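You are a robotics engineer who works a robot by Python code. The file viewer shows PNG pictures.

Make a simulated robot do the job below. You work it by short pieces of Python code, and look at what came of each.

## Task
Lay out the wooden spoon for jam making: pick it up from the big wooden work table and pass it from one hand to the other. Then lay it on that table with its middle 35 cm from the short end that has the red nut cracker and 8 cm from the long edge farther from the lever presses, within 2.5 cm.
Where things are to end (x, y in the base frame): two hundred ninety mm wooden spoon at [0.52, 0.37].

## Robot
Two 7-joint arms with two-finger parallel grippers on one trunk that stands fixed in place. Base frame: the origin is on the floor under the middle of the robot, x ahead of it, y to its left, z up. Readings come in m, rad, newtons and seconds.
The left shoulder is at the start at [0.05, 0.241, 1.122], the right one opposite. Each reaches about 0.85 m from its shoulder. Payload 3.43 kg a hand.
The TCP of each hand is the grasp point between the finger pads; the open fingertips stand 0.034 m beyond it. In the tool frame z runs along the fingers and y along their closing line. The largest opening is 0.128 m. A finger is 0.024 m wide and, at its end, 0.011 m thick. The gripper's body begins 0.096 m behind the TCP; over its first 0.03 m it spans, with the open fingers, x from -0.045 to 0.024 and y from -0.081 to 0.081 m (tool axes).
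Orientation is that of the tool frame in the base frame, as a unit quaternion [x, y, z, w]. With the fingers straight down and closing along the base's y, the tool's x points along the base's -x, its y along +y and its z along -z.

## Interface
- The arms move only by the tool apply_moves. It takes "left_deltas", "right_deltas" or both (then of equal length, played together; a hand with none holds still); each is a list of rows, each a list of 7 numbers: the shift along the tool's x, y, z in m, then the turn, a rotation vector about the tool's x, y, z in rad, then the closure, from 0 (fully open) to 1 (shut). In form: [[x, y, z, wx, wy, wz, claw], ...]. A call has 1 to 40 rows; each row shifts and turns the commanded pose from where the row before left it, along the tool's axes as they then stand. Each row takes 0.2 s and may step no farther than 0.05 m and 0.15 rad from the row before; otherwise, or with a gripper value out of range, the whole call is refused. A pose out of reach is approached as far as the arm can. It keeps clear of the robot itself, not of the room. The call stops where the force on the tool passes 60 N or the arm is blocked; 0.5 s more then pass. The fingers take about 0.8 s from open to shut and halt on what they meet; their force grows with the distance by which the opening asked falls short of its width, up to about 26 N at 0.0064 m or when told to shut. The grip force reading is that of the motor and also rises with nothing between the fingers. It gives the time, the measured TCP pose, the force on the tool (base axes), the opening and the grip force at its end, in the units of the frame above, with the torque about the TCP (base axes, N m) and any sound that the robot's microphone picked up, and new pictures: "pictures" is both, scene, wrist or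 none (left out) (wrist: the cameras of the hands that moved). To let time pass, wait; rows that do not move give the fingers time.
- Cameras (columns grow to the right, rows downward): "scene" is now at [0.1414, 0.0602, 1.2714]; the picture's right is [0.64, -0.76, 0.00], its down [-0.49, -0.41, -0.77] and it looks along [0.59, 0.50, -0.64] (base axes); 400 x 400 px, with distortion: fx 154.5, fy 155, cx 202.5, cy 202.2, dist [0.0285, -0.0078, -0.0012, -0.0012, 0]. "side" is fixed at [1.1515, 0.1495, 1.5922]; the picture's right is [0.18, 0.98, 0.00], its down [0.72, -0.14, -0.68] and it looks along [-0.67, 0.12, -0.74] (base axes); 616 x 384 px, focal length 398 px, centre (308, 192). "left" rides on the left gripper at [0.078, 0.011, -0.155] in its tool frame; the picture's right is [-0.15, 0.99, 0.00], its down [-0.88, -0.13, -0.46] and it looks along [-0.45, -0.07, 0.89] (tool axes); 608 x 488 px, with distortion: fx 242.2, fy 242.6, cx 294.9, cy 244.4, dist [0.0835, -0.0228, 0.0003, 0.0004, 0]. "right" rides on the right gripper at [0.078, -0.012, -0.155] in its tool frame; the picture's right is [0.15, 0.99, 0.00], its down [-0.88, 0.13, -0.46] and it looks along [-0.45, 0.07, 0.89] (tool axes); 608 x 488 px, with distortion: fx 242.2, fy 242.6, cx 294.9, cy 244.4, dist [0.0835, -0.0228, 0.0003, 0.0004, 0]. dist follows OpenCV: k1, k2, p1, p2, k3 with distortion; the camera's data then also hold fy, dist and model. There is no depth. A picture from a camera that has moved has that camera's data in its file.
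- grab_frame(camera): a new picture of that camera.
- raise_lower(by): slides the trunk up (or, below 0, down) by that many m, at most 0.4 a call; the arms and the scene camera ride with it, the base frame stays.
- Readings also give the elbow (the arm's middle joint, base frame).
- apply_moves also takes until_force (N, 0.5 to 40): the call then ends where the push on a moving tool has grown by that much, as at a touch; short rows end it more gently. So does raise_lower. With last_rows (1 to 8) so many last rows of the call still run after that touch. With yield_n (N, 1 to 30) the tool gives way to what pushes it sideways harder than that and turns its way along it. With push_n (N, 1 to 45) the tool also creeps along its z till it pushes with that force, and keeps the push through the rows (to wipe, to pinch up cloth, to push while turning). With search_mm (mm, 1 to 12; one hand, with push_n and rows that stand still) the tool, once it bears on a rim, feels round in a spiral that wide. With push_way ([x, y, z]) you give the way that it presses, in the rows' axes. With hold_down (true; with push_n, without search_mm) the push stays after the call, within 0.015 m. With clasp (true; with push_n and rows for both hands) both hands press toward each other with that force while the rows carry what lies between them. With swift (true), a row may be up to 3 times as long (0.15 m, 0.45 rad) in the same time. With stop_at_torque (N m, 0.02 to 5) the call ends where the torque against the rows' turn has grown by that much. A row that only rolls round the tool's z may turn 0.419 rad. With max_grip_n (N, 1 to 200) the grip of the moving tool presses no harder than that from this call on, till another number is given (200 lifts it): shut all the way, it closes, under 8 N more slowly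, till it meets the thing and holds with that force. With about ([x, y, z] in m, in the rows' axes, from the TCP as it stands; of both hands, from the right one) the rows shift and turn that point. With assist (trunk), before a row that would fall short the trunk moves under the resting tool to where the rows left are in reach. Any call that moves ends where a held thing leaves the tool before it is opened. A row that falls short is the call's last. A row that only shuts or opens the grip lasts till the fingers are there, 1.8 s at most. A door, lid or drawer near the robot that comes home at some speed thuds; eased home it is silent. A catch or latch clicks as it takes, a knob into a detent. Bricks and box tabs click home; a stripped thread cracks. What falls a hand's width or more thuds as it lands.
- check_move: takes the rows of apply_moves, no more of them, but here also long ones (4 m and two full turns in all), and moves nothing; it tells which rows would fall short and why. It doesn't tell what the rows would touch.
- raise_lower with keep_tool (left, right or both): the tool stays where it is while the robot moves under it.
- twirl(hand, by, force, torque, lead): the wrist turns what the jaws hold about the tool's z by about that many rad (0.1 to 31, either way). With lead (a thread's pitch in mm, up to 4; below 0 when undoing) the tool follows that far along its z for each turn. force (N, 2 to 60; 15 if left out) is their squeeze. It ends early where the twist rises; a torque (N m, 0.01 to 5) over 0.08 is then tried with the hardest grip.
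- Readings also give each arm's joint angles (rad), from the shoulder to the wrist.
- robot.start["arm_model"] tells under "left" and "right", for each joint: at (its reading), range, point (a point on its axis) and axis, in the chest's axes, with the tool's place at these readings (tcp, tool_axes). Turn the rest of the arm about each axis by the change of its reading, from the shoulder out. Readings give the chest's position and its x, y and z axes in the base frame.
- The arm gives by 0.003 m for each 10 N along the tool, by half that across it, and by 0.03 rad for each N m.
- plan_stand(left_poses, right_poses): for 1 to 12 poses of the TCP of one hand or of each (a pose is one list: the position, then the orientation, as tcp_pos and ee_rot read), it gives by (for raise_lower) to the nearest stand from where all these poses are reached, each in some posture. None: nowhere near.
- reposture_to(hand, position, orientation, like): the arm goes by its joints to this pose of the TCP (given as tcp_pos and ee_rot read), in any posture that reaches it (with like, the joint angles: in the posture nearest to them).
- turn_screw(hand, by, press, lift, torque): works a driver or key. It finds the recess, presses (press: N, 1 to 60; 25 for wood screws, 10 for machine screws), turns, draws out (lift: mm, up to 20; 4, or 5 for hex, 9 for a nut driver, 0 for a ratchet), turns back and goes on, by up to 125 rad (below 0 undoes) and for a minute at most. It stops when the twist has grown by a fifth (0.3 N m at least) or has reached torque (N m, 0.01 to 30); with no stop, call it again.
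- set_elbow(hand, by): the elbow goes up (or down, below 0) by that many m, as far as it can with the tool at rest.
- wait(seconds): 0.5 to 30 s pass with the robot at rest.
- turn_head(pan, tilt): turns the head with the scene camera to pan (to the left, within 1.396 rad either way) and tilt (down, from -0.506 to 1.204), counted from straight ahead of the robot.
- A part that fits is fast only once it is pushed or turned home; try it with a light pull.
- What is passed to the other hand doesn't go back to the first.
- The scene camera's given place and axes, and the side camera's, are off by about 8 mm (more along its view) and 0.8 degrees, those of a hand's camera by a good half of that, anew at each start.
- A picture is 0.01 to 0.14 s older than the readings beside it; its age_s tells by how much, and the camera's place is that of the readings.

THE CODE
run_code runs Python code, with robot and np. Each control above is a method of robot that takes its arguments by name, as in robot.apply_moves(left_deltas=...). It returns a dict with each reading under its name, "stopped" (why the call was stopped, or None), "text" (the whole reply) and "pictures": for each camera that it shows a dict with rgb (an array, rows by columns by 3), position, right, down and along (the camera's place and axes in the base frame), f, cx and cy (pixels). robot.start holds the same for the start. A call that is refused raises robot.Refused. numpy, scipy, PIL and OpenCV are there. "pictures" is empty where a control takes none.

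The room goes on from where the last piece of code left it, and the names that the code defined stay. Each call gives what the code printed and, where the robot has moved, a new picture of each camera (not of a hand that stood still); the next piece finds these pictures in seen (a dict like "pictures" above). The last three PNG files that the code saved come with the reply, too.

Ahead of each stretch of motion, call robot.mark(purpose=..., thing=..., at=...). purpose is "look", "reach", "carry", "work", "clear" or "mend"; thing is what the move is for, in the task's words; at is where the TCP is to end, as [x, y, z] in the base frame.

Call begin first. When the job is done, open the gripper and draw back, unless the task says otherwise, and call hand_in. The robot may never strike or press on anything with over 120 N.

Request:
begin()

```text
The code runs in /workdir/runs/start0.
clock: 0.0
left_tcp_pos: [0.304, 0.359, 1.1496]
left_ee_rot: [0.0, 1.0, 0.0, -0.001]
left_contact_force: [0.6, -0.3, -0.4]
left_wrist_torque: [-0.02, -0.03, 0.01]
left_grip_width: 0.128
left_finger_force: 0.0
left_joint angles: [0.082, 2.133, 0.473, 1.913, -0.829, 1.826, -2.583]
left_elbow: [0.0531, 0.5001, 1.2954]
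right_tcp_pos: [0.4406, 0.0049, 1.1252]
right_ee_rot: [0.0, 1.0, 0.0, 0.001]
right_contact_force: [0.0, 0.1, 0.3]
right_wrist_torque: [0.02, 0.0, 0.01]
right_grip_width: 0.1278
right_finger_force: 0.0
right_joint angles: [2.087, 0.117, -1.52, 1.243, -1.108, 1.827, -1.943]
right_elbow: [0.319, -0.2577, 1.2751]
trunk travel left (down, up): [-0.294, 0.107]
chest position: [0.0009, -0.0003, 1.1213]
chest axes: [[1.0, 0.0004, 0.0], [-0.0004, 1.0, 0.0], [0.0, 0.0, 1.0]]
head pan, tilt: [0.7, 0.689]
at 0 s; pictures: scene, right, left, side
```

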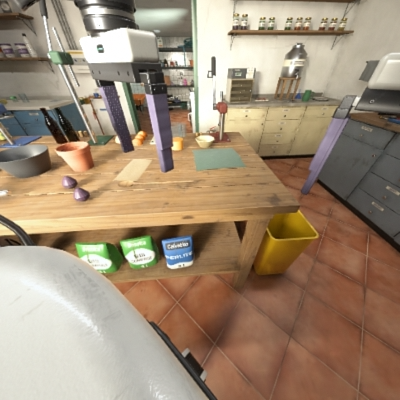

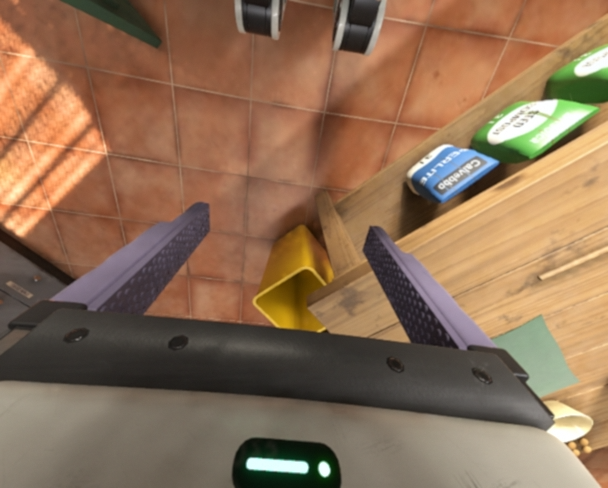

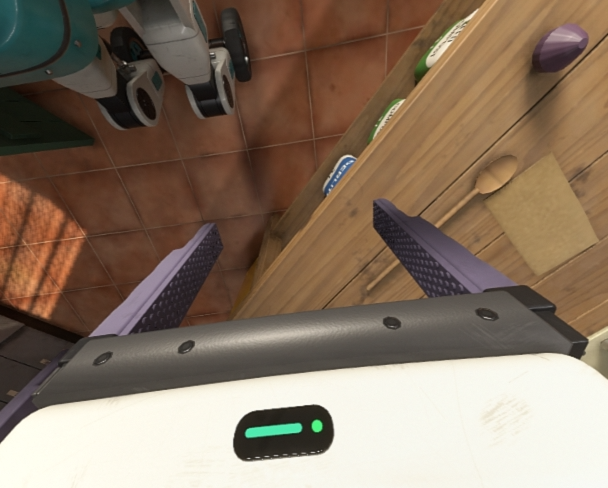

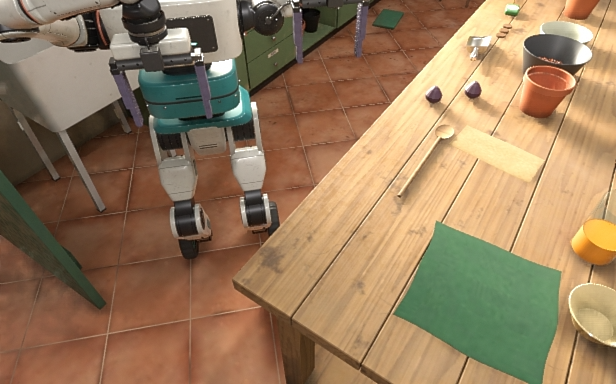

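```python
import numpy as np, cv2
from PIL import Image
from scipy.spatial.transform import Rotation as R
S=robot.start
print(S.keys())
for k,p in S['pictures'].items():
    print(k,{a:(b if a!='rgb' else b.shape) for a,b in p.items()})
print(S['arm_model'])
for k,sc in (('side',2.5),('scene',3.5),('left',2.3)):
    im=S['pictures'][k]['rgb']
    Image.fromarray(cv2.resize(im,None,fx=sc,fy=sc,interpolation=cv2.INTER_CUBIC)).save(k+'_big.png')
```

```text
dict_keys(['stopped', 'text', 'clock', 'left_tcp_pos', 'left_ee_rot', 'left_contact_force', 'left_wrist_torque', 'left_grip_width', 'left_finger_force', 'left_joint angles', 'left_elbow', 'right_tcp_pos', 'right_ee_rot', 'right_contact_force', 'right_wrist_torque', 'right_grip_width', 'right_finger_force', 'right_joint angles', 'right_elbow', 'trunk travel left (down, up)', 'chest position', 'chest axes', 'head pan, tilt', 'pictures', 'arm_model'])
scene {'position': array([0.1414, 0.0602, 1.2714]), 'right': array([ 0.6442, -0.7649,  0.    ]), 'down': array([-0.4866, -0.4098, -0.7715]), 'along': array([ 0.5901,  0.497 , -0.6362]), 'f': 154.5, 'cx': 202.5, 'cy': 202.2, 'fy': 155.0, 'dist': array([ 0.0285, -0.0078, -0.0012, -0.0012,  0.    ]), 'model': 'radial', 'age_s': 0.053, 'rgb': (400, 400, 3)}
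right {'position': array([ 0.3642, -0.0087,  1.2814]), 'right': array([-1.468e-01,  9.892e-01,  2.000e-04]), 'down': array([0.8805, 0.1306, 0.4556]), 'along': array([ 0.4507,  0.067 , -0.8902]), 'f': 242.2, 'cx': 294.9, 'cy': 244.4, 'fy': 242.6, 'dist': array([ 0.0835, -0.0228,  0.0003,  0.0004,  0.    ]), 'model': 'radial', 'age_s': 0.036, 'rgb': (488, 608, 3)}
left {'position': array([0.2262, 0.3718, 1.304 ]), 'right': array([1.460e-01, 9.893e-01, 9.000e-04]), 'down': array([ 0.8802, -0.1303,  0.4562]), 'along': array([ 0.4515, -0.0658, -0.8898]), 'f': 242.2, 'cx': 294.9, 'cy': 244.4, 'fy': 242.6, 'dist': array([ 0.0835, -0.0228,  0.0003,  0.0004,  0.    ]), 'model': 'radial', 'age_s': 0.03, 'rgb': (488, 608, 3)}
side {'position': array([1.1515, 0.1495, 1.5922]), 'right': array([0.1841, 0.9829, 0.    ]), 'down': array([ 0.723 , -0.1354, -0.6775]), 'along': array([-0.6659,  0.1247, -0.7355]), 'f': 398.3, 'cx': 308.0, 'cy': 192.0, 'age_s': 0.062, 'rgb': (384, 616, 3)}
{'left': {'at': [0.08273, 2.13297, 0.47211, 1.9134, -0.82886, 1.82561, -2.58291], 'range': [[-1.15192, 2.96706], [-0.40143, 2.56563], [-2.56563, 2.56563], [0.03491, 2.51327], [-2.86234, 2.86234], [-2.00713, 2.00713], [-3.00197, 3.00197]], 'point': [[0.05, 0.1768, 0.0], [0.05, 0.2412, 0.0], [0.0459, 0.3198, 0.0494], [0.0535, 0.4986, 0.1738], [0.1372, 0.4637, 0.2111], [0.3046, 0.3591, 0.2625], [0.3046, 0.3591, 0.2075]], 'axis': [[0.0, -1.0, 0.0], [0.9966, 0.0, 0.0827], [0.0441, -0.8461, -0.5312], [0.5155, 0.4747, -0.7133], [-0.8208, 0.5126, -0.252], [0.5297, 0.8482, 0.0], [0.0, 0.0, 1.0]], 'slides': [False, False, False, False, False, False, False], 'tcp': [0.3046, 0.3591, 0.0265], 'tool_axes': [[-1.0, -0.0003, 0.0], [-0.0003, 1.0, 0.0], [0.0, 0.0, -1.0]]}, 'right': {'at': [2.08672, 0.11729, -1.51983, 1.24285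, -1.10898, 1.82771, -1.94185], 'range': [[-1.15192, 2.96706], [-0.40143, 2.56563], [-2.56563, 2.56563], [0.03491, 2.51327], [-2.86234, 2.86234], [-2.00713, 2.00713], [-3.00197, 3.00197]], 'point': [[0.05, -0.1767, 0.0], [0.05, -0.2411, 0.0], [0.1303, -0.252, 0.0456], [0.3193, -0.2576, 0.1539], [0.3689, -0.1797, 0.1869], [0.4404, 0.0042, 0.2388], [0.4404, 0.0042, 0.1838]], 'axis': [[0.0, -1.0, 0.0], [0.4933, 0.0, -0.8699], [0.8639, -0.117, 0.4899], [-0.4978, -0.0507, 0.8658], [0.3507, 0.9013, 0.2544], [-0.932, 0.3626, 0.0], [0.0001, 0.0002, -1.0]], 'slides': [False, False, False, False, False, False, False], 'tcp': [0.4404, 0.0043, 0.0028], 'tool_axes': [[-1.0, -0.0001, -0.0001], [-0.0001, 1.0, 0.0002], [0.0001, 0.0002, -1.0]]}}
at 0 s; pictures: side_big.png, scene_big.png, left_big.png
```

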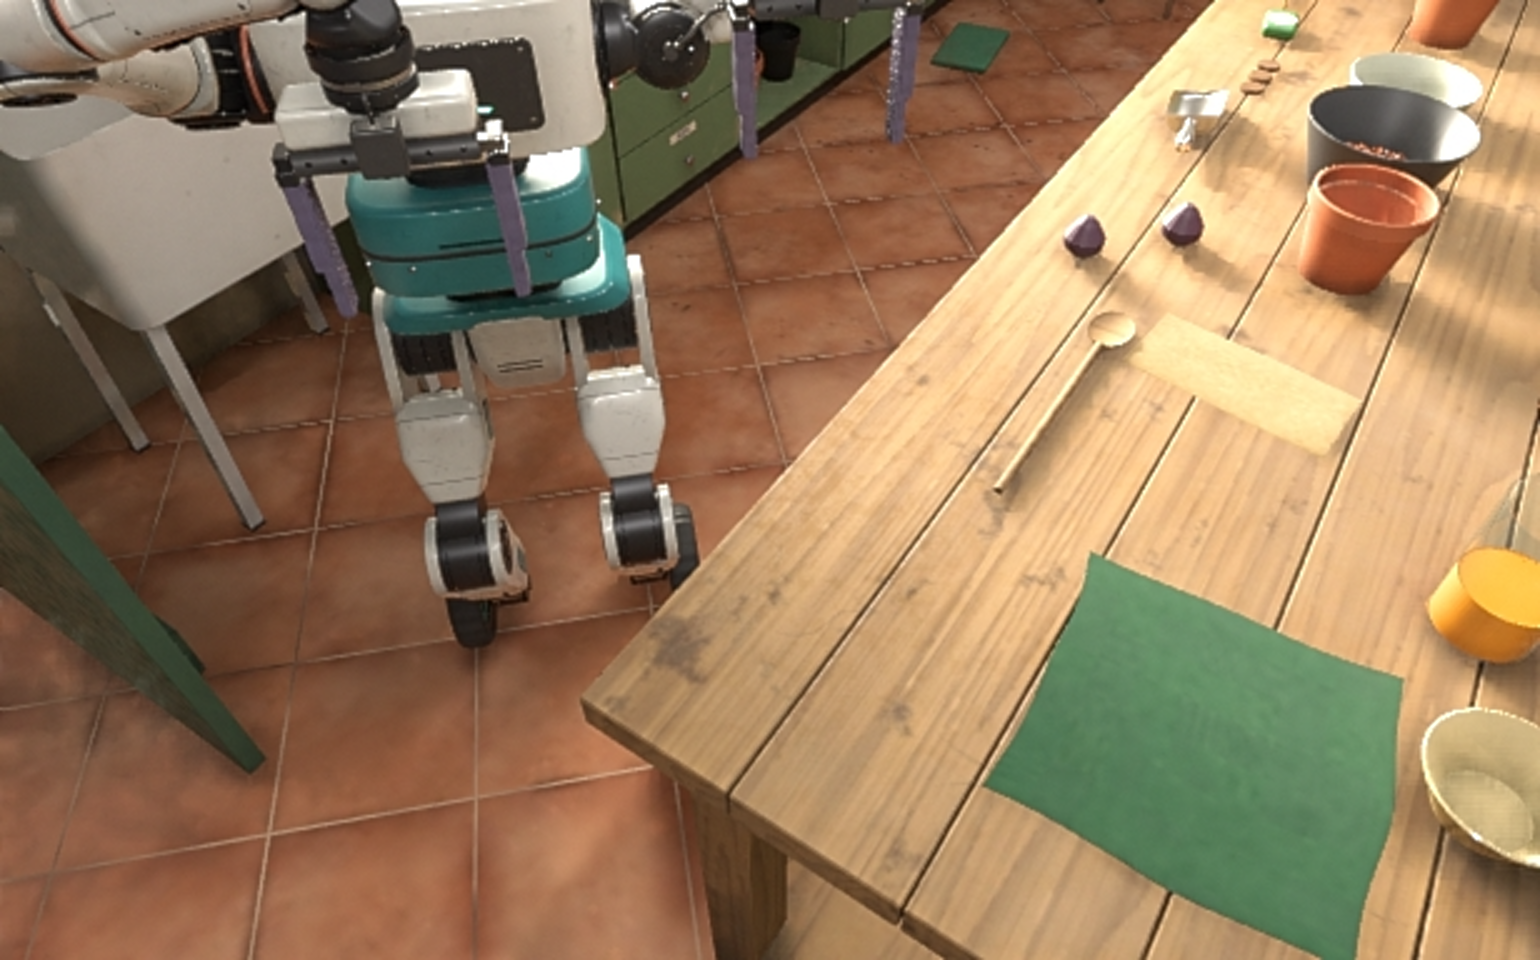

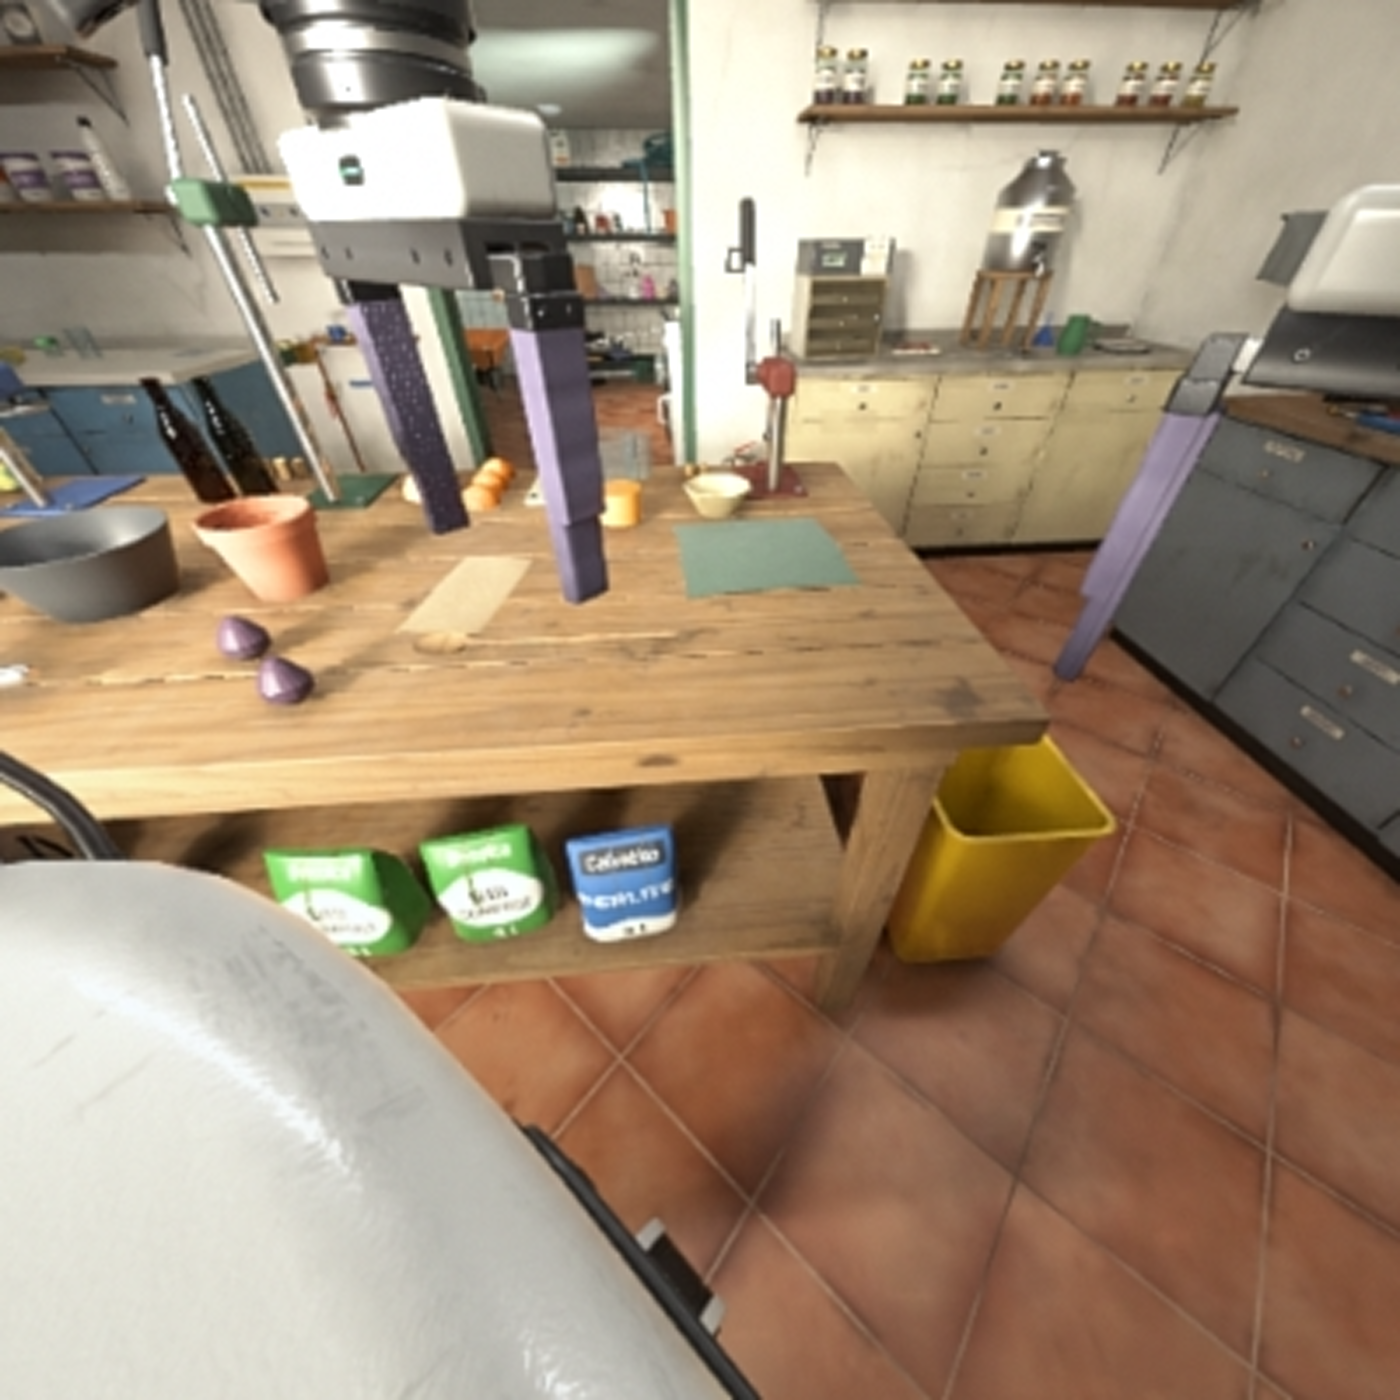

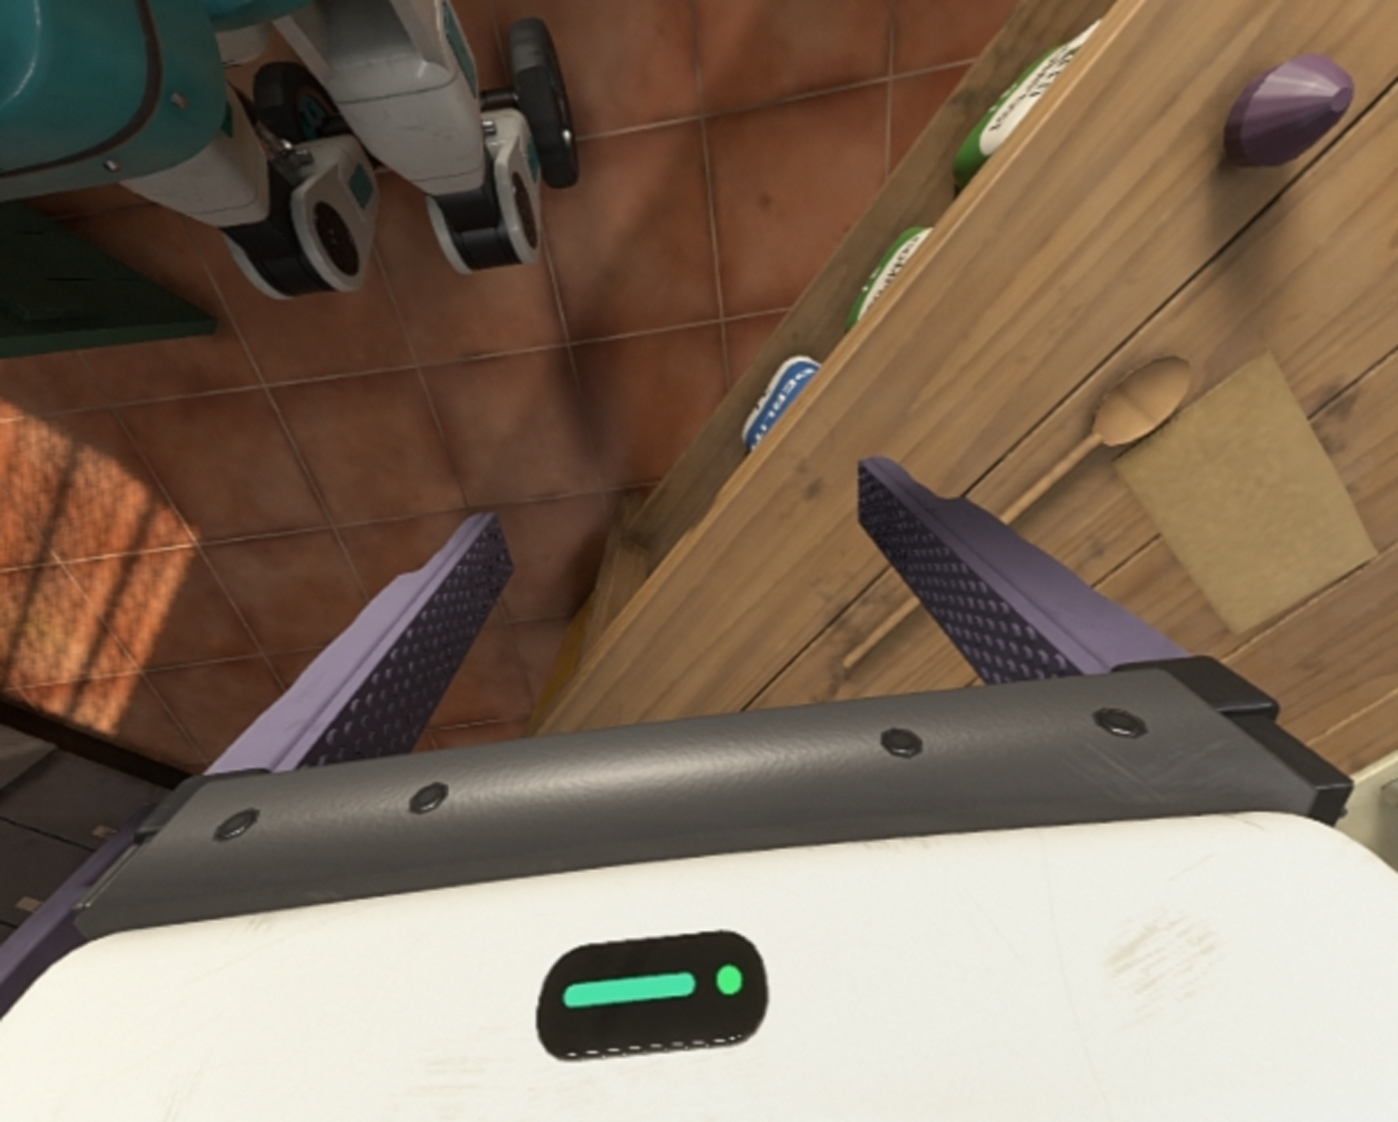

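```python
def ray(p,uv):
    K=np.array([[p['f'],0,p['cx']],[0,p.get('fy',p['f']),p['cy']],[0,0,1]])
    d=np.array(p.get('dist',np.zeros(5)),float)
    x,y=cv2.undistortPointsIter(np.array([[uv]],float),K,d,None,None,(cv2.TERM_CRITERIA_COUNT|cv2.TERM_CRITERIA_EPS,100,1e-9))[0,0]
    v=x*np.array(p['right'])+y*np.array(p['down'])+np.array(p['along'])
    return np.array(p['position'],float),v/np.linalg.norm(v)
def proj(p,X):
    K=np.array([[p['f'],0,p['cx']],[0,p.get('fy',p['f']),p['cy']],[0,0,1]])
    d=np.array(p.get('dist',np.zeros(5)),float)
    M=np.array([p['right'],p['down'],p['along']])
    Xc=(np.atleast_2d(X)-p['position'])@M.T
    return cv2.projectPoints(Xc,np.zeros(3),np.zeros(3),K,d)[0][:,0]
def onz(p,uv,z):
    o,v=ray(p,uv); return o+v*(z-o[2])/v[2]
def tri(obs):
    A=np.zeros((3,3));b=np.zeros(3);rs=[]
    for p,uv in obs:
        o,v=ray(p,uv);M=np.eye(3)-np.outer(v,v);A+=M;b+=M@o;rs.append((o,M))
    X=np.linalg.solve(A,b)
    return X,[round(float(np.linalg.norm(M@(X-o))),4) for o,M in rs]
P=S['pictures']
sc={'side':2.5,'scene':3.5,'left':2.3,'right':1}
def U(k,x,y): return (P[k],((x+.5)/sc[k]-.5,(y+.5)/sc[k]-.5))
F={'hend':[U('side',997,490),U('left',848,664),U('right',539,277),U('scene',680,635)],
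'corner':[U('side',582,698),U('scene',1047,722),U('right',308,296)],
'sp1':[U('side',1167,313),U('left',1270,350),U('scene',400,632)],
'sp2':[U('side',1130,359),U('left',1113,461),U('scene',478,632)],
'sp3':[U('side',1326,456),U('left',1238,634),U('scene',531,560)],
'sp4':[U('side',1359,400),U('left',1378,558),U('scene',462,556)],
'cl1':[U('side',1091,552),U('scene',688,597),U('right',541,315)],
'bowlc':[U('side',1111,329),U('left',1143,402),U('scene',441,641)]}
np.set_printoptions(precision=4,suppress=True)
for k,v in F.items(): print(k,*tri(v))
def crop(p,x0,y0,x1,y1,s,name):
    im=p['rgb'][y0:y1,x0:x1]
    Image.fromarray(cv2.resize(im,None,fx=s,fy=s,interpolation=cv2.INTER_CUBIC)).save(name)
crop(P['side'],370,105,490,215,10,'a.png')
crop(P['left'],350,130,550,310,6,'b.png')
crop(P['right'],280,150,608,400,4,'c.png')
```

```text
hend [0.5673 0.4767 0.8923] [0.0013, 0.0065, 0.0055, 0.0112]
corner [0.7056 0.0708 0.8752] [0.0062, 0.015, 0.0153]
sp1 [0.3438 0.7559 0.8929] [0.0027, 0.0082, 0.0074]
sp2 [0.409  0.6797 0.8909] [0.0041, 0.0113, 0.0089]
sp3 [0.5828 0.8073 0.8918] [0.0025, 0.0107, 0.0096]
sp4 [0.5161 0.8851 0.8963] [0.0043, 0.0098, 0.0118]
cl1 [0.6541 0.5346 0.8929] [0.002, 0.0085, 0.0085]
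bowlc [0.363  0.6799 0.8993] [0.0046, 0.0078, 0.009]
at 0 s; pictures: a.png, b.png, c.png
```

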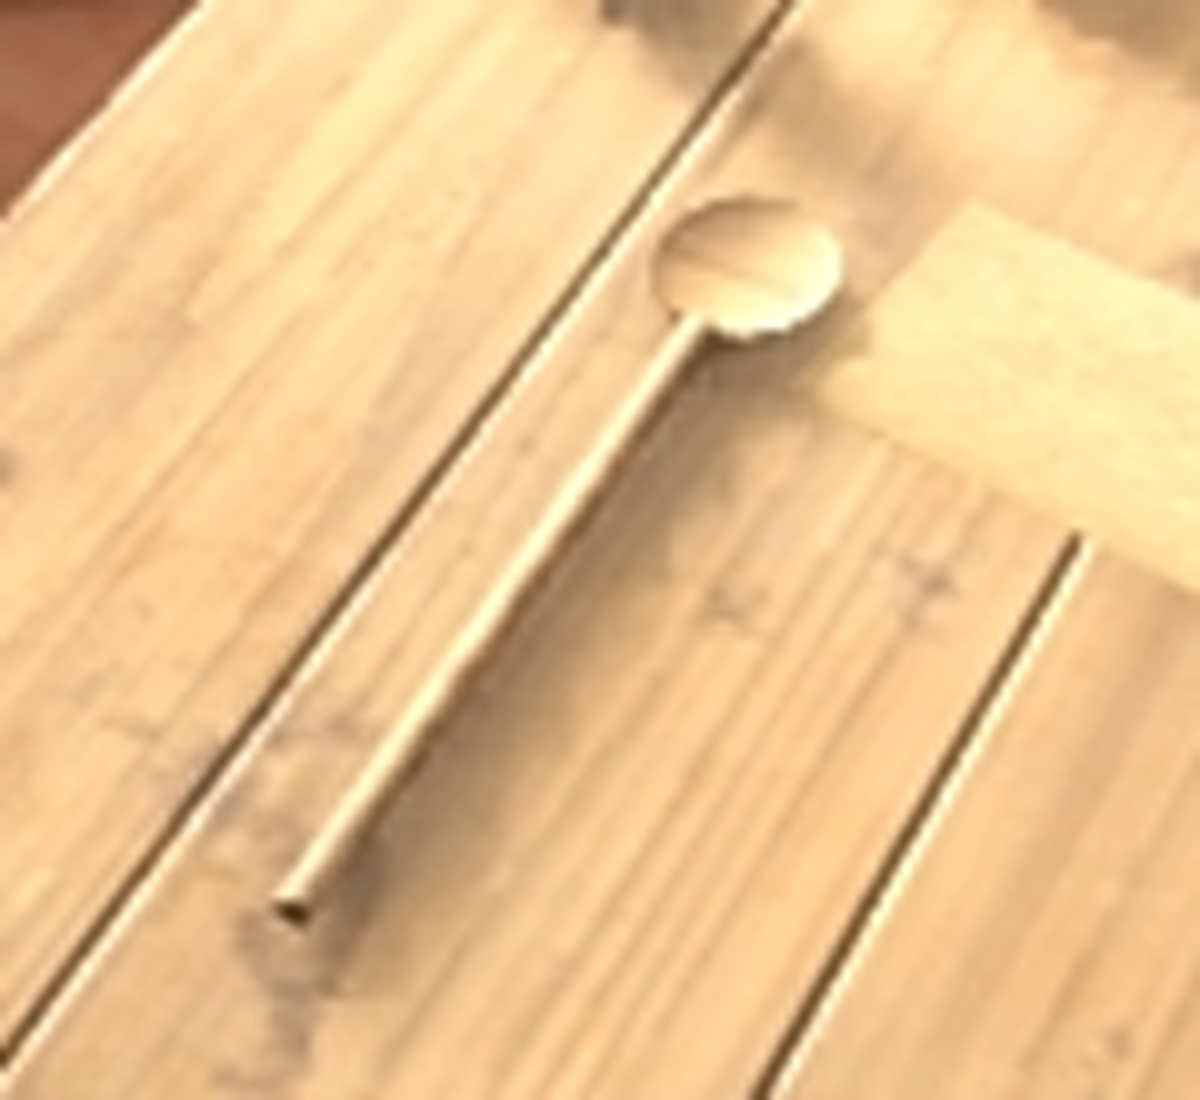

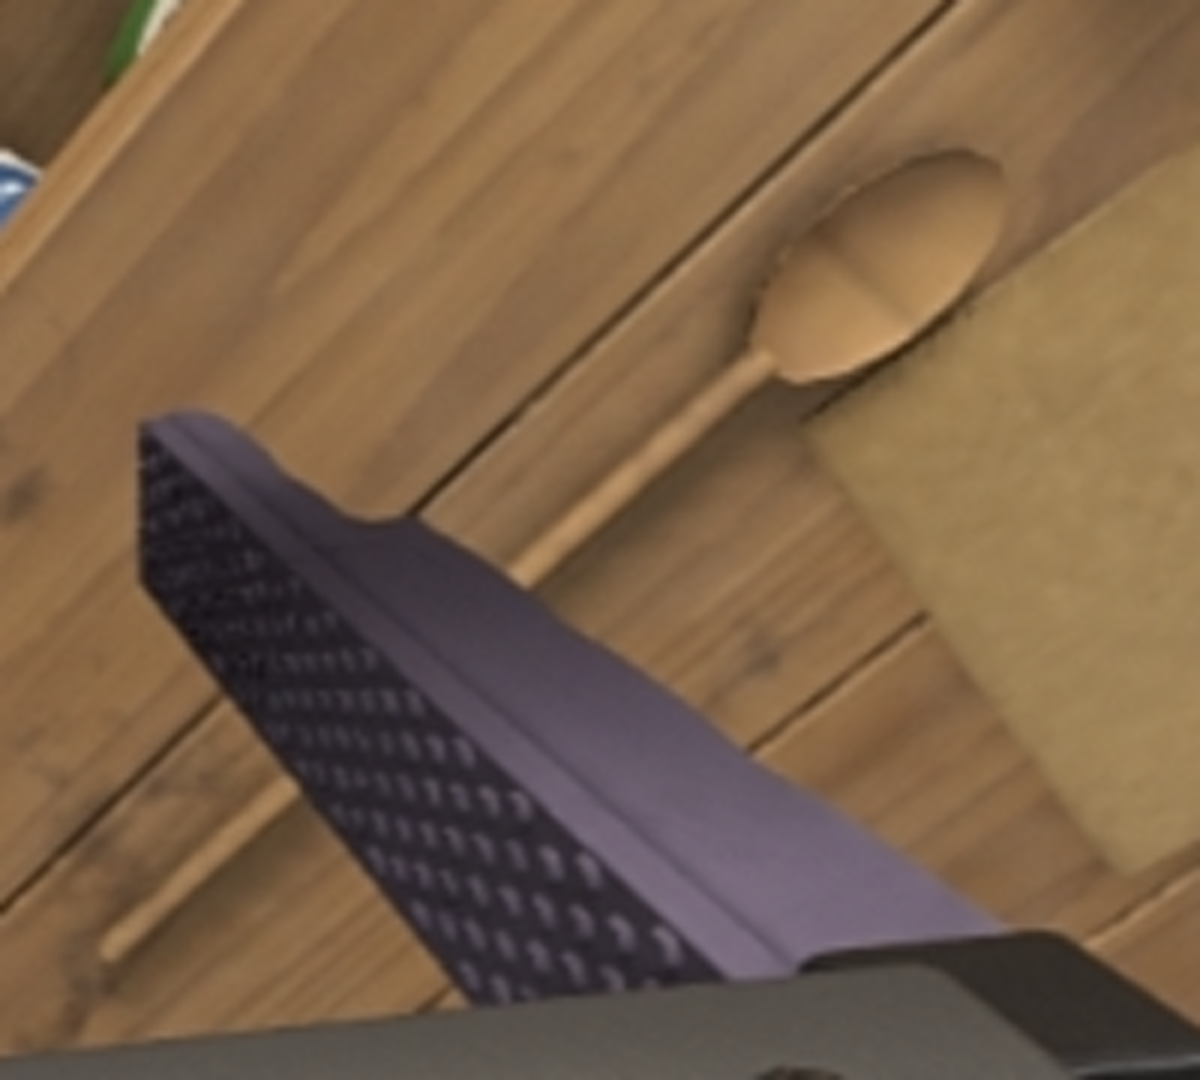

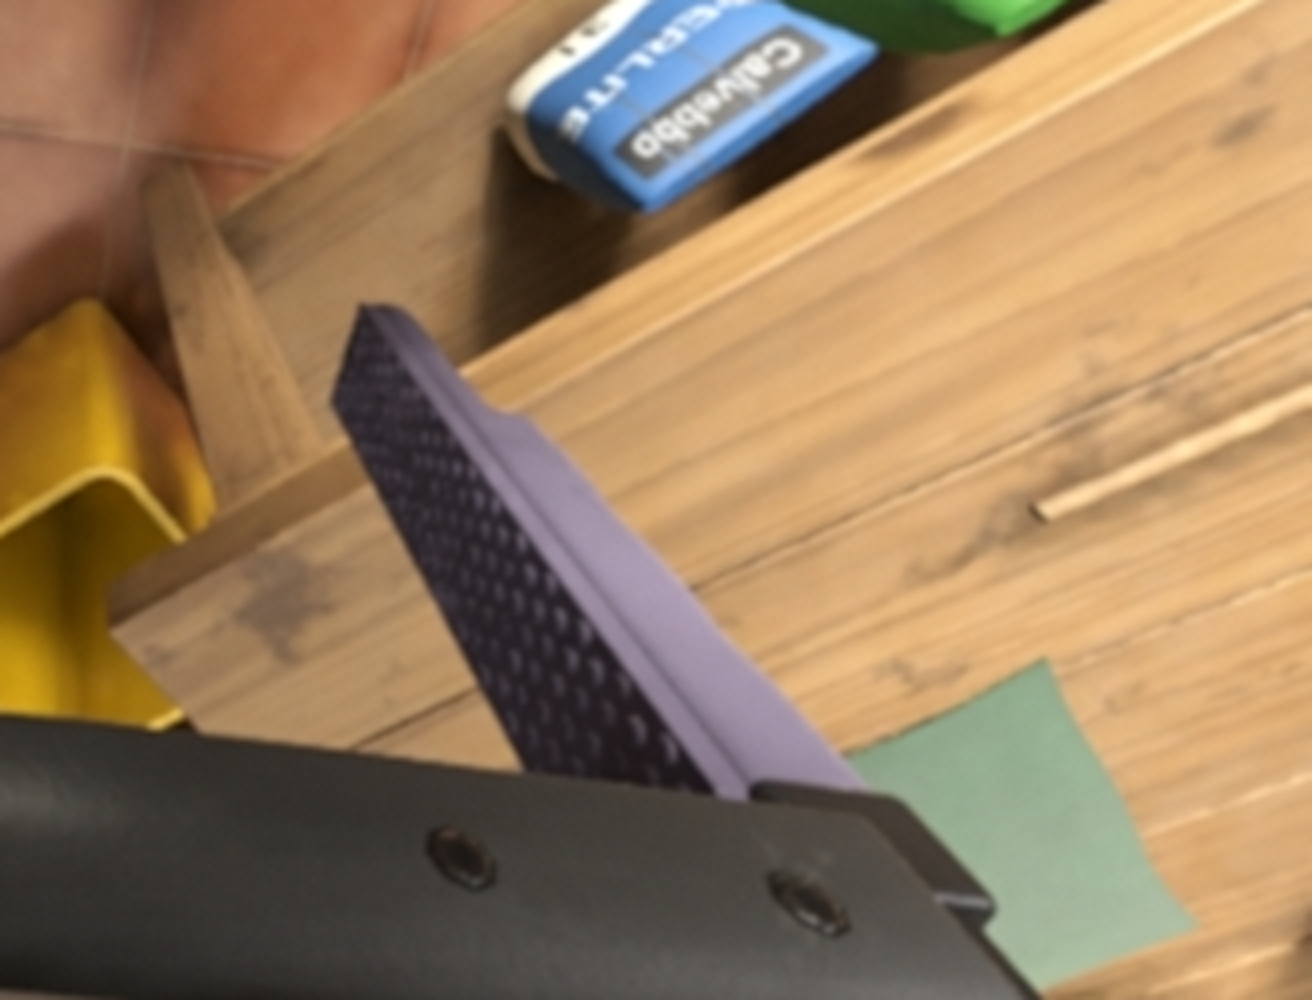

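```python
def tiles(items,name,r=14,s=10,cols=5):
    ts=[]
    for p,(u,v),lab in items:
        u0,v0=int(round(u))-r,int(round(v))-r
        im=cv2.copyMakeBorder(p['rgb'],50,50,50,50,cv2.BORDER_CONSTANT)[v0+50:v0+50+2*r+1,u0+50:u0+50+2*r+1]
        t=cv2.resize(im,None,fx=s,fy=s,interpolation=cv2.INTER_CUBIC).copy()
        c=(int((u-u0+.5)*s),int((v-v0+.5)*s))
        cv2.circle(t,c,3,(255,0,0),-1); cv2.putText(t,lab,(4,16),0,0.5,(0,255,255),1)
        cv2.rectangle(t,(0,0),(t.shape[1]-1,t.shape[0]-1),(0,0,0),1)
        ts.append(t)
    while len(ts)%cols: ts.append(np.zeros_like(ts[0]))
    Image.fromarray(np.vstack([np.hstack(ts[i:i+cols]) for i in range(0,len(ts),cols)])).save(name)
F['corner'][2]=(P['right'],(280+110/4-.5,150+628/4-.5))
F['cl1'][2]=(P['right'],(280+1047/4-.5,150+657/4-.5))
F['hend'][2]=(P['right'],(280+1038/4-.5,150+513/4-.5))
F['cl2']=[U('side',1403,679),U('scene',674,524),(P['right'],(280+1199/4-.5,150+929/4-.5))]
F['cl3']=[U('side',986,785),U('scene',860,584)]
nm={id(P[k]):k for k in P}
tiles([(p,uv,k+' '+nm[id(p)]) for k,v in F.items() for p,uv in v if k!='bowlc'],'a.png',r=12)
it=[]
for h in ('left','right'):
    T=np.array(S[h+'_tcp_pos']);Rm=R.from_quat(S[h+'_ee_rot'])
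    for sg in (1,-1):
        X=T+Rm.apply([0,sg*0.0695,0.034])
        for c in ('side','scene'):
            uv=proj(P[c],X)[0]
            if 0<uv[0]<P[c]['rgb'].shape[1] and 0<uv[1]<P[c]['rgb'].shape[0]:
                it.append((P[c],uv,f'{h}{sg} {c}'));print(h,sg,c,uv)
        for sx in (1,-1):
            X=T+Rm.apply([sx*0.012,sg*0.064,0.034]);uv=proj(P[h],X)[0];it.append((P[h],uv,f'{h}{sg} x{sx}'));print(h,sg,sx,uv)
tiles(it,'b.png')
```

```text
left 1 side [357.5678  54.5797]
left 1 scene [129.4034 156.6823]
left 1 1 [370.7325 200.4811]
left 1 -1 [370.7342 228.1046]
left -1 side [300.1265  60.0648]
left -1 scene [167.0255 175.5851]
left -1 1 [214.5306 222.544 ]
left -1 -1 [222.7997 247.8778]
right 1 side [210.0689 113.3721]
right 1 scene [297.4298 195.6247]
right 1 1 [375.7092 220.6234]
right 1 -1 [367.4574 245.9872]
right -1 side [141.2279 120.8965]
right -1 1 [220.4612 198.5723]
right -1 -1 [220.3302 226.1947]
at 0 s; pictures: a.png, b.png
```

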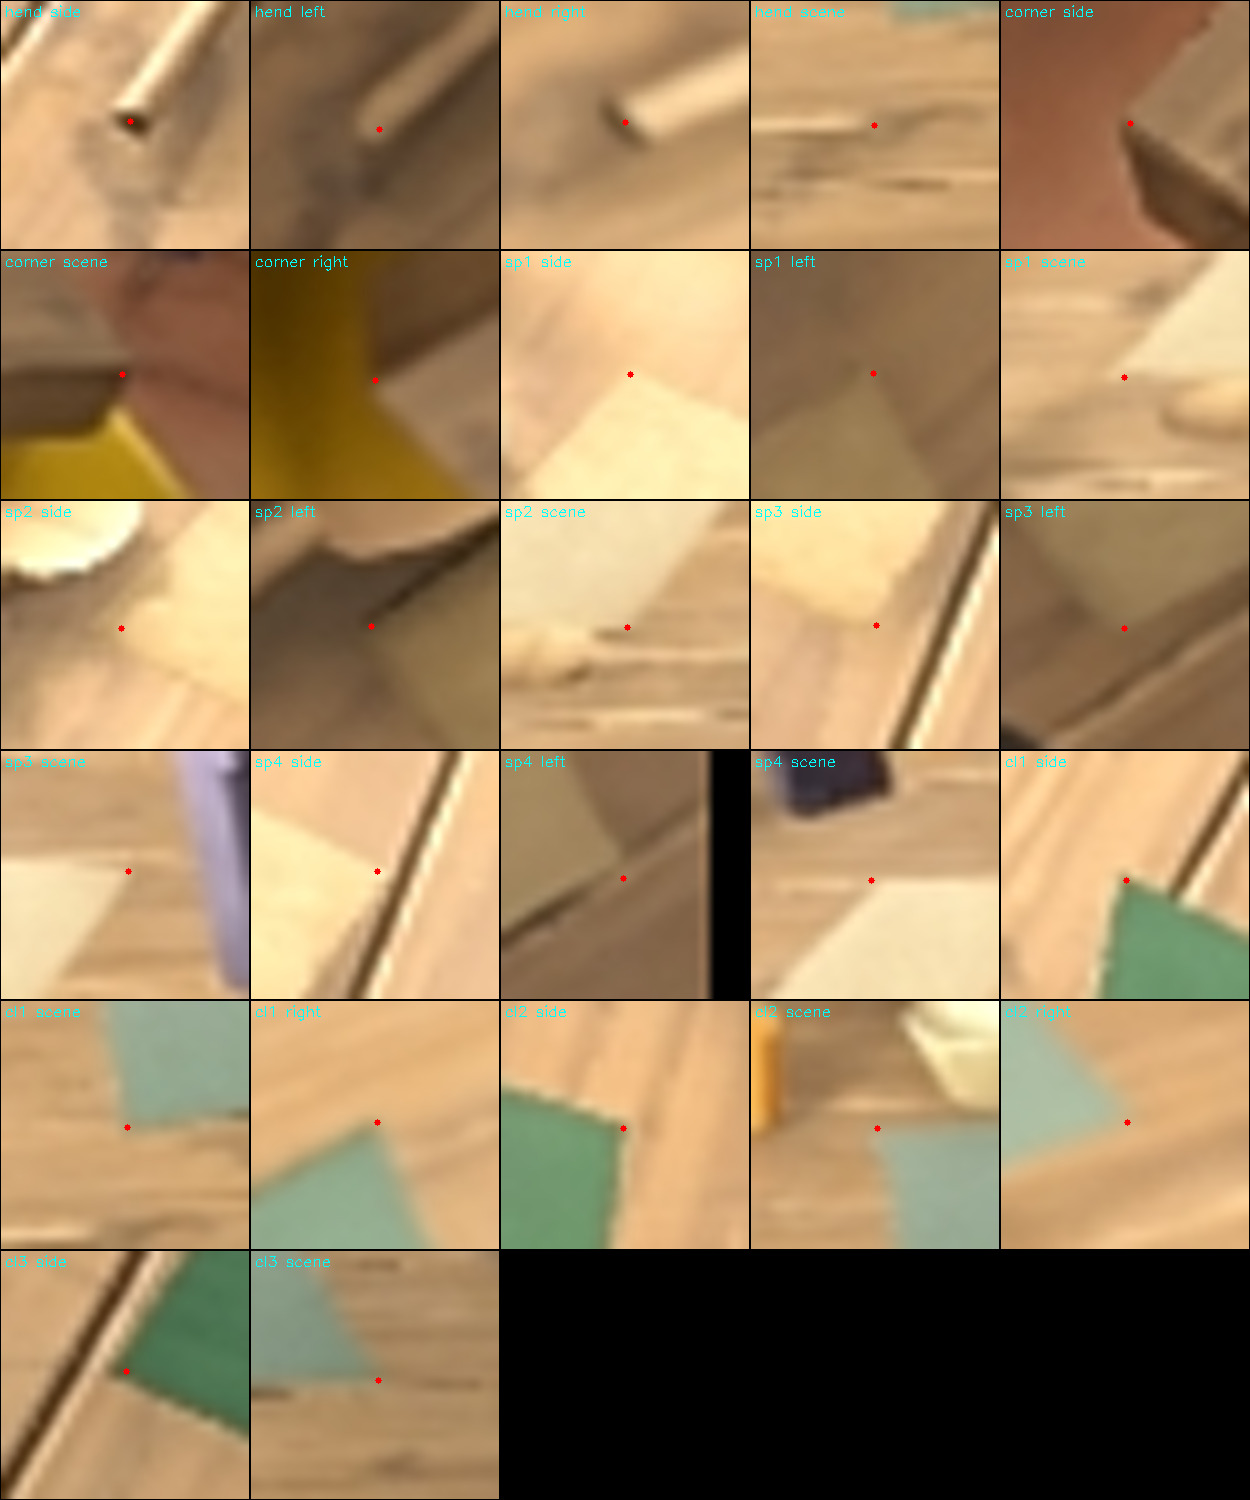

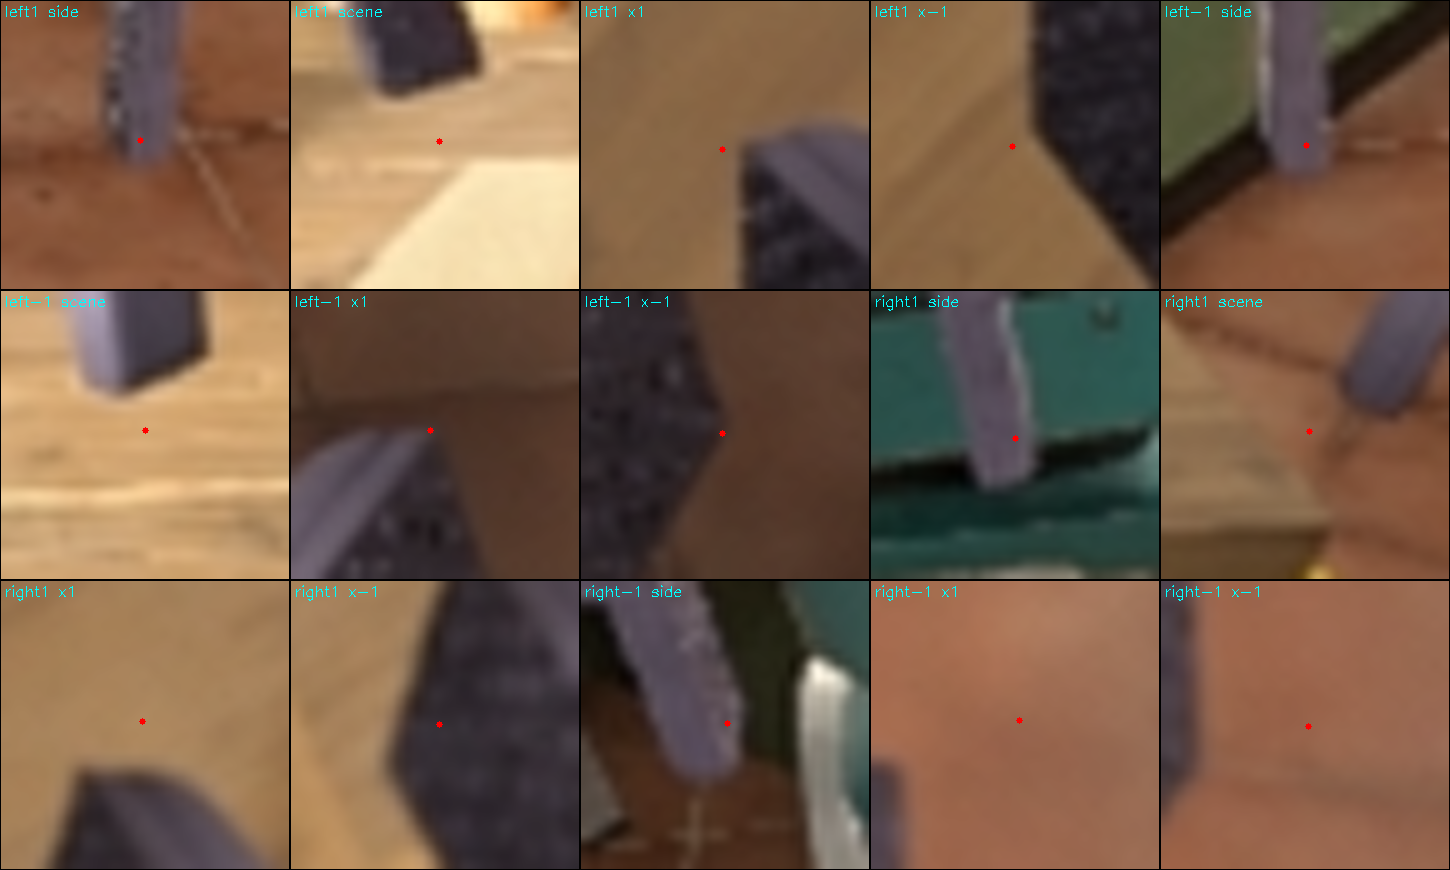

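```python
from scipy.optimize import least_squares
def TW(h,x,s=S): return np.array(s[h+'_tcp_pos'])+R.from_quat(s[h+'_ee_rot']).apply(x)
known=[('side',P['side'],TW('left',[-.012,.0695,.034]),(358.2,57.3),1),('side',P['side'],TW('left',[-.012,-.0695,.034]),(299.5,63.4),1),
('side',P['side'],TW('right',[-.012,.0695,.034]),(209,118.6),1),('side',P['side'],TW('right',[-.012,-.0695,.034]),(138.8,126.8),1),
('scene',P['scene'],TW('left',[.012,.064,.034]),(124.7,152.5),1),('scene',P['scene'],TW('left',[-.012,.064,.034]),(133.9,149.9),1),
('scene',P['scene'],TW('left',[.012,-.075,.034]),(164.7,172.2),1),('scene',P['scene'],TW('left',[-.012,-.075,.034]),(173.5,168.1),1),
('scene',P['scene'],TW('right',[.012,.0695,.034]),(304.3,193.7),1.5)]
for h,uvs in (('left',[(372.7,200.2),(372.7,226.5),(215.4,222.2),(223.2,247.1)]),('right',[(369.4,225.3),(362.5,250.1),(208.8,202.8),(209.3,230.4)])):
    for (sg,sx),uv in zip([(1,1),(1,-1),(-1,1),(-1,-1)],uvs):
        known.append((h,P[h],TW(h,[sx*.012,sg*.064,.034]),uv,0.8))
cams=['side','scene','left','right']
def corr(p,e):
    M=np.array([p['right'],p['down'],p['along']]).T
    u,_,vt=np.linalg.svd(M);M=u@vt
    M2=M@R.from_rotvec(e[3:]).as_matrix()
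    q=dict(p);q['position']=np.array(p['position'])+M@e[:3];q['right'],q['down'],q['along']=M2.T
    return q
OBS={k:[(nm[id(p)],p,uv) for p,uv in v] for k,v in F.items()}
OBS['neck']=[('side',P['side'],(370+69.8-.5,105+32-.5)),('left',P['left'],(350+768/6-.5,130+360/6-.5))]
OBS['knot1']=[('side',P['side'],(370+73.5-.5,105+60.5-.5)),('left',P['left'],(350+760/6-.5,130+660/6-.5))]
OBS['knot2']=[('side',P['side'],(921/2.5-.3,380/2.5-.3)),('left',P['left'],(350+20/6-.5,130+492/6-.5)),('right',P['right'],(280+1240/4-.5,150+125/4-.5)),('scene',P['scene'],(583/3.5-.36,712/3.5-.36))]
onplane={'corner':0,'sp1':.001,'sp2':.001,'sp3':.001,'sp4':.001,'cl1':.002,'cl2':.002,'cl3':.002,'knot1':0,'knot2':0}
def BA(extra=None):
    keys=list(OBS)
    x0=np.concatenate([np.zeros(24),[0.89]]+[tri([(p,uv) for c,p,uv in OBS[k]])[0] for k in keys])
    def res(x):
        E={c:x[6*i:6*i+6] for i,c in enumerate(cams)};r=[]
        for c in cams:
            s=1 if c in('side','scene') else .6
            r+=list(E[c][:3]/(s*np.array([.006,.006,.01])))+list(E[c][3:]/(s*.011))
        for c,p,X,uv,sg in known: r+=list((proj(corr(p,E[c]),X)[0]-uv)/sg)
        for i,k in enumerate(keys):
            X=x[25+3*i:28+3*i]
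            for c,p,uv in OBS[k]: r+=list((proj(corr(p,E[c]),X)[0]-uv)/(1.5 if k=='bowlc' else .7))
            if k in onplane: r.append((X[2]-x[24]-onplane[k])/.001)
        if extra: r+=extra(x)
        return np.array(r)
    o=least_squares(res,x0,loss='soft_l1',x_scale=.01)
    cov=np.linalg.inv(o.jac.T@o.jac)
    E={c:o.x[6*i:6*i+6] for i,c in enumerate(cams)}
    print('cost',o.cost,'maxres',np.abs(o.fun).max(),'table z',o.x[24],'+-',cov[24,24]**.5)
    return E,o.x[24],{k:o.x[25+3*i:28+3*i] for i,k in enumerate(keys)}
E,ZT,PT=BA()
for c in cams: print(c,E[c])
for k in PT: print(k,PT[k])
C={c:corr(P[c],E[c]) for c in cams}
tip=onz(C['left'],(350+992/6-.5,130+163/6-.5),ZT+.014);print('tip',tip,np.linalg.norm(tip-PT['hend']))
e1=onz(C['side'],(1214/2.5,0),ZT);e2=onz(C['side'],(902/2.5,917/2.5),ZT);c0=PT['corner']
ul=(e1-c0)/np.linalg.norm(e1-c0);us=(e2-c0)/np.linalg.norm(e2-c0)
print(ul,us,ul@us,'target',c0+.35*ul+.08*us)
```

```text
cost 50.33574748521933 maxres 26.43536340651086 table z 0.8778906877429792 +- 0.0020695165051481355
side [ 0.0015 -0.0033  0.0066 -0.0011 -0.003   0.0131]
scene [-0.0027  0.0034  0.0133 -0.0187 -0.0038 -0.0047]
left [-0.0015  0.0007  0.0013  0.0016  0.0021 -0.0012]
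right [ 0.0073 -0.0038  0.0064  0.0008 -0.0024  0.0041]
hend [0.5637 0.4772 0.8851]
corner [0.7045 0.0737 0.8774]
sp1 [0.3396 0.7607 0.8789]
sp2 [0.4046 0.6776 0.8789]
sp3 [0.5805 0.8086 0.8787]
sp4 [0.5155 0.8892 0.8796]
cl1 [0.6468 0.5365 0.8796]
bowlc [0.36   0.6823 0.886 ]
cl2 [0.8214 0.7305 0.8802]
cl3 [0.8418 0.3688 0.8799]
neck [0.3804 0.6577 0.8867]
knot1 [0.4815 0.6781 0.8777]
knot2 [0.3912 0.4549 0.8781]
tip [0.3343 0.6977 0.8919] 0.3182442007970639
[-0.7042  0.71    0.0003] [0.7251 0.6887 0.0017] -0.021618395338104213 target [0.5161 0.3773 0.8776]
at 0 s; pictures: none, as the robot has not moved
```

```python
for k in OBS:
    for c,p,uv in OBS[k]:
        d=proj(corr(p,E[c]),PT[k])[0]-uv
        if np.abs(d).max()>1: print(k,c,d)
OBS['knot2']=[o for o in OBS['knot2'] if np.abs(proj(corr(o[1],E[o[0]]),PT['knot2'])[0]-o[2]).max()<4]
E,ZT,PT=BA();C={c:corr(P[c],E[c]) for c in cams}
for k in PT: print(k,PT[k])
def ortho(p,z,x0=.25,x1=.75,y0=.2,y1=.8,res=.001):
    xs=np.arange(x1,x0,-res);ys=np.arange(y1,y0,-res)
    X,Y=np.meshgrid(xs,ys,indexing='ij')
    uv=proj(p,np.c_[X.ravel(),Y.ravel(),np.full(X.size,z)]).reshape(*X.shape,2).astype(np.float32)
    return cv2.remap(p['rgb'],uv[...,0],uv[...,1],cv2.INTER_CUBIC)
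o=[ortho(C[c],ZT+.008) for c in cams]
Image.fromarray(np.vstack([np.hstack(o[:2]),np.hstack(o[2:])])).save('a.png')
```

```text
sp1 scene [-1.0649 -0.2257]
sp2 side [-2.9524  0.3466]
sp4 scene [1.3153 0.1218]
knot1 side [18.5048 -1.997 ]
cost 50.33574748521933 maxres 26.43536340651086 table z 0.8778906877429792 +- 0.0020695165051481355
hend [0.5637 0.4772 0.8851]
corner [0.7045 0.0737 0.8774]
sp1 [0.3396 0.7607 0.8789]
sp2 [0.4046 0.6776 0.8789]
sp3 [0.5805 0.8086 0.8787]
sp4 [0.5155 0.8892 0.8796]
cl1 [0.6468 0.5365 0.8796]
bowlc [0.36   0.6823 0.886 ]
cl2 [0.8214 0.7305 0.8802]
cl3 [0.8418 0.3688 0.8799]
neck [0.3804 0.6577 0.8867]
knot1 [0.4815 0.6781 0.8777]
knot2 [0.3912 0.4549 0.8781]
at 0 s; pictures: a.png
```

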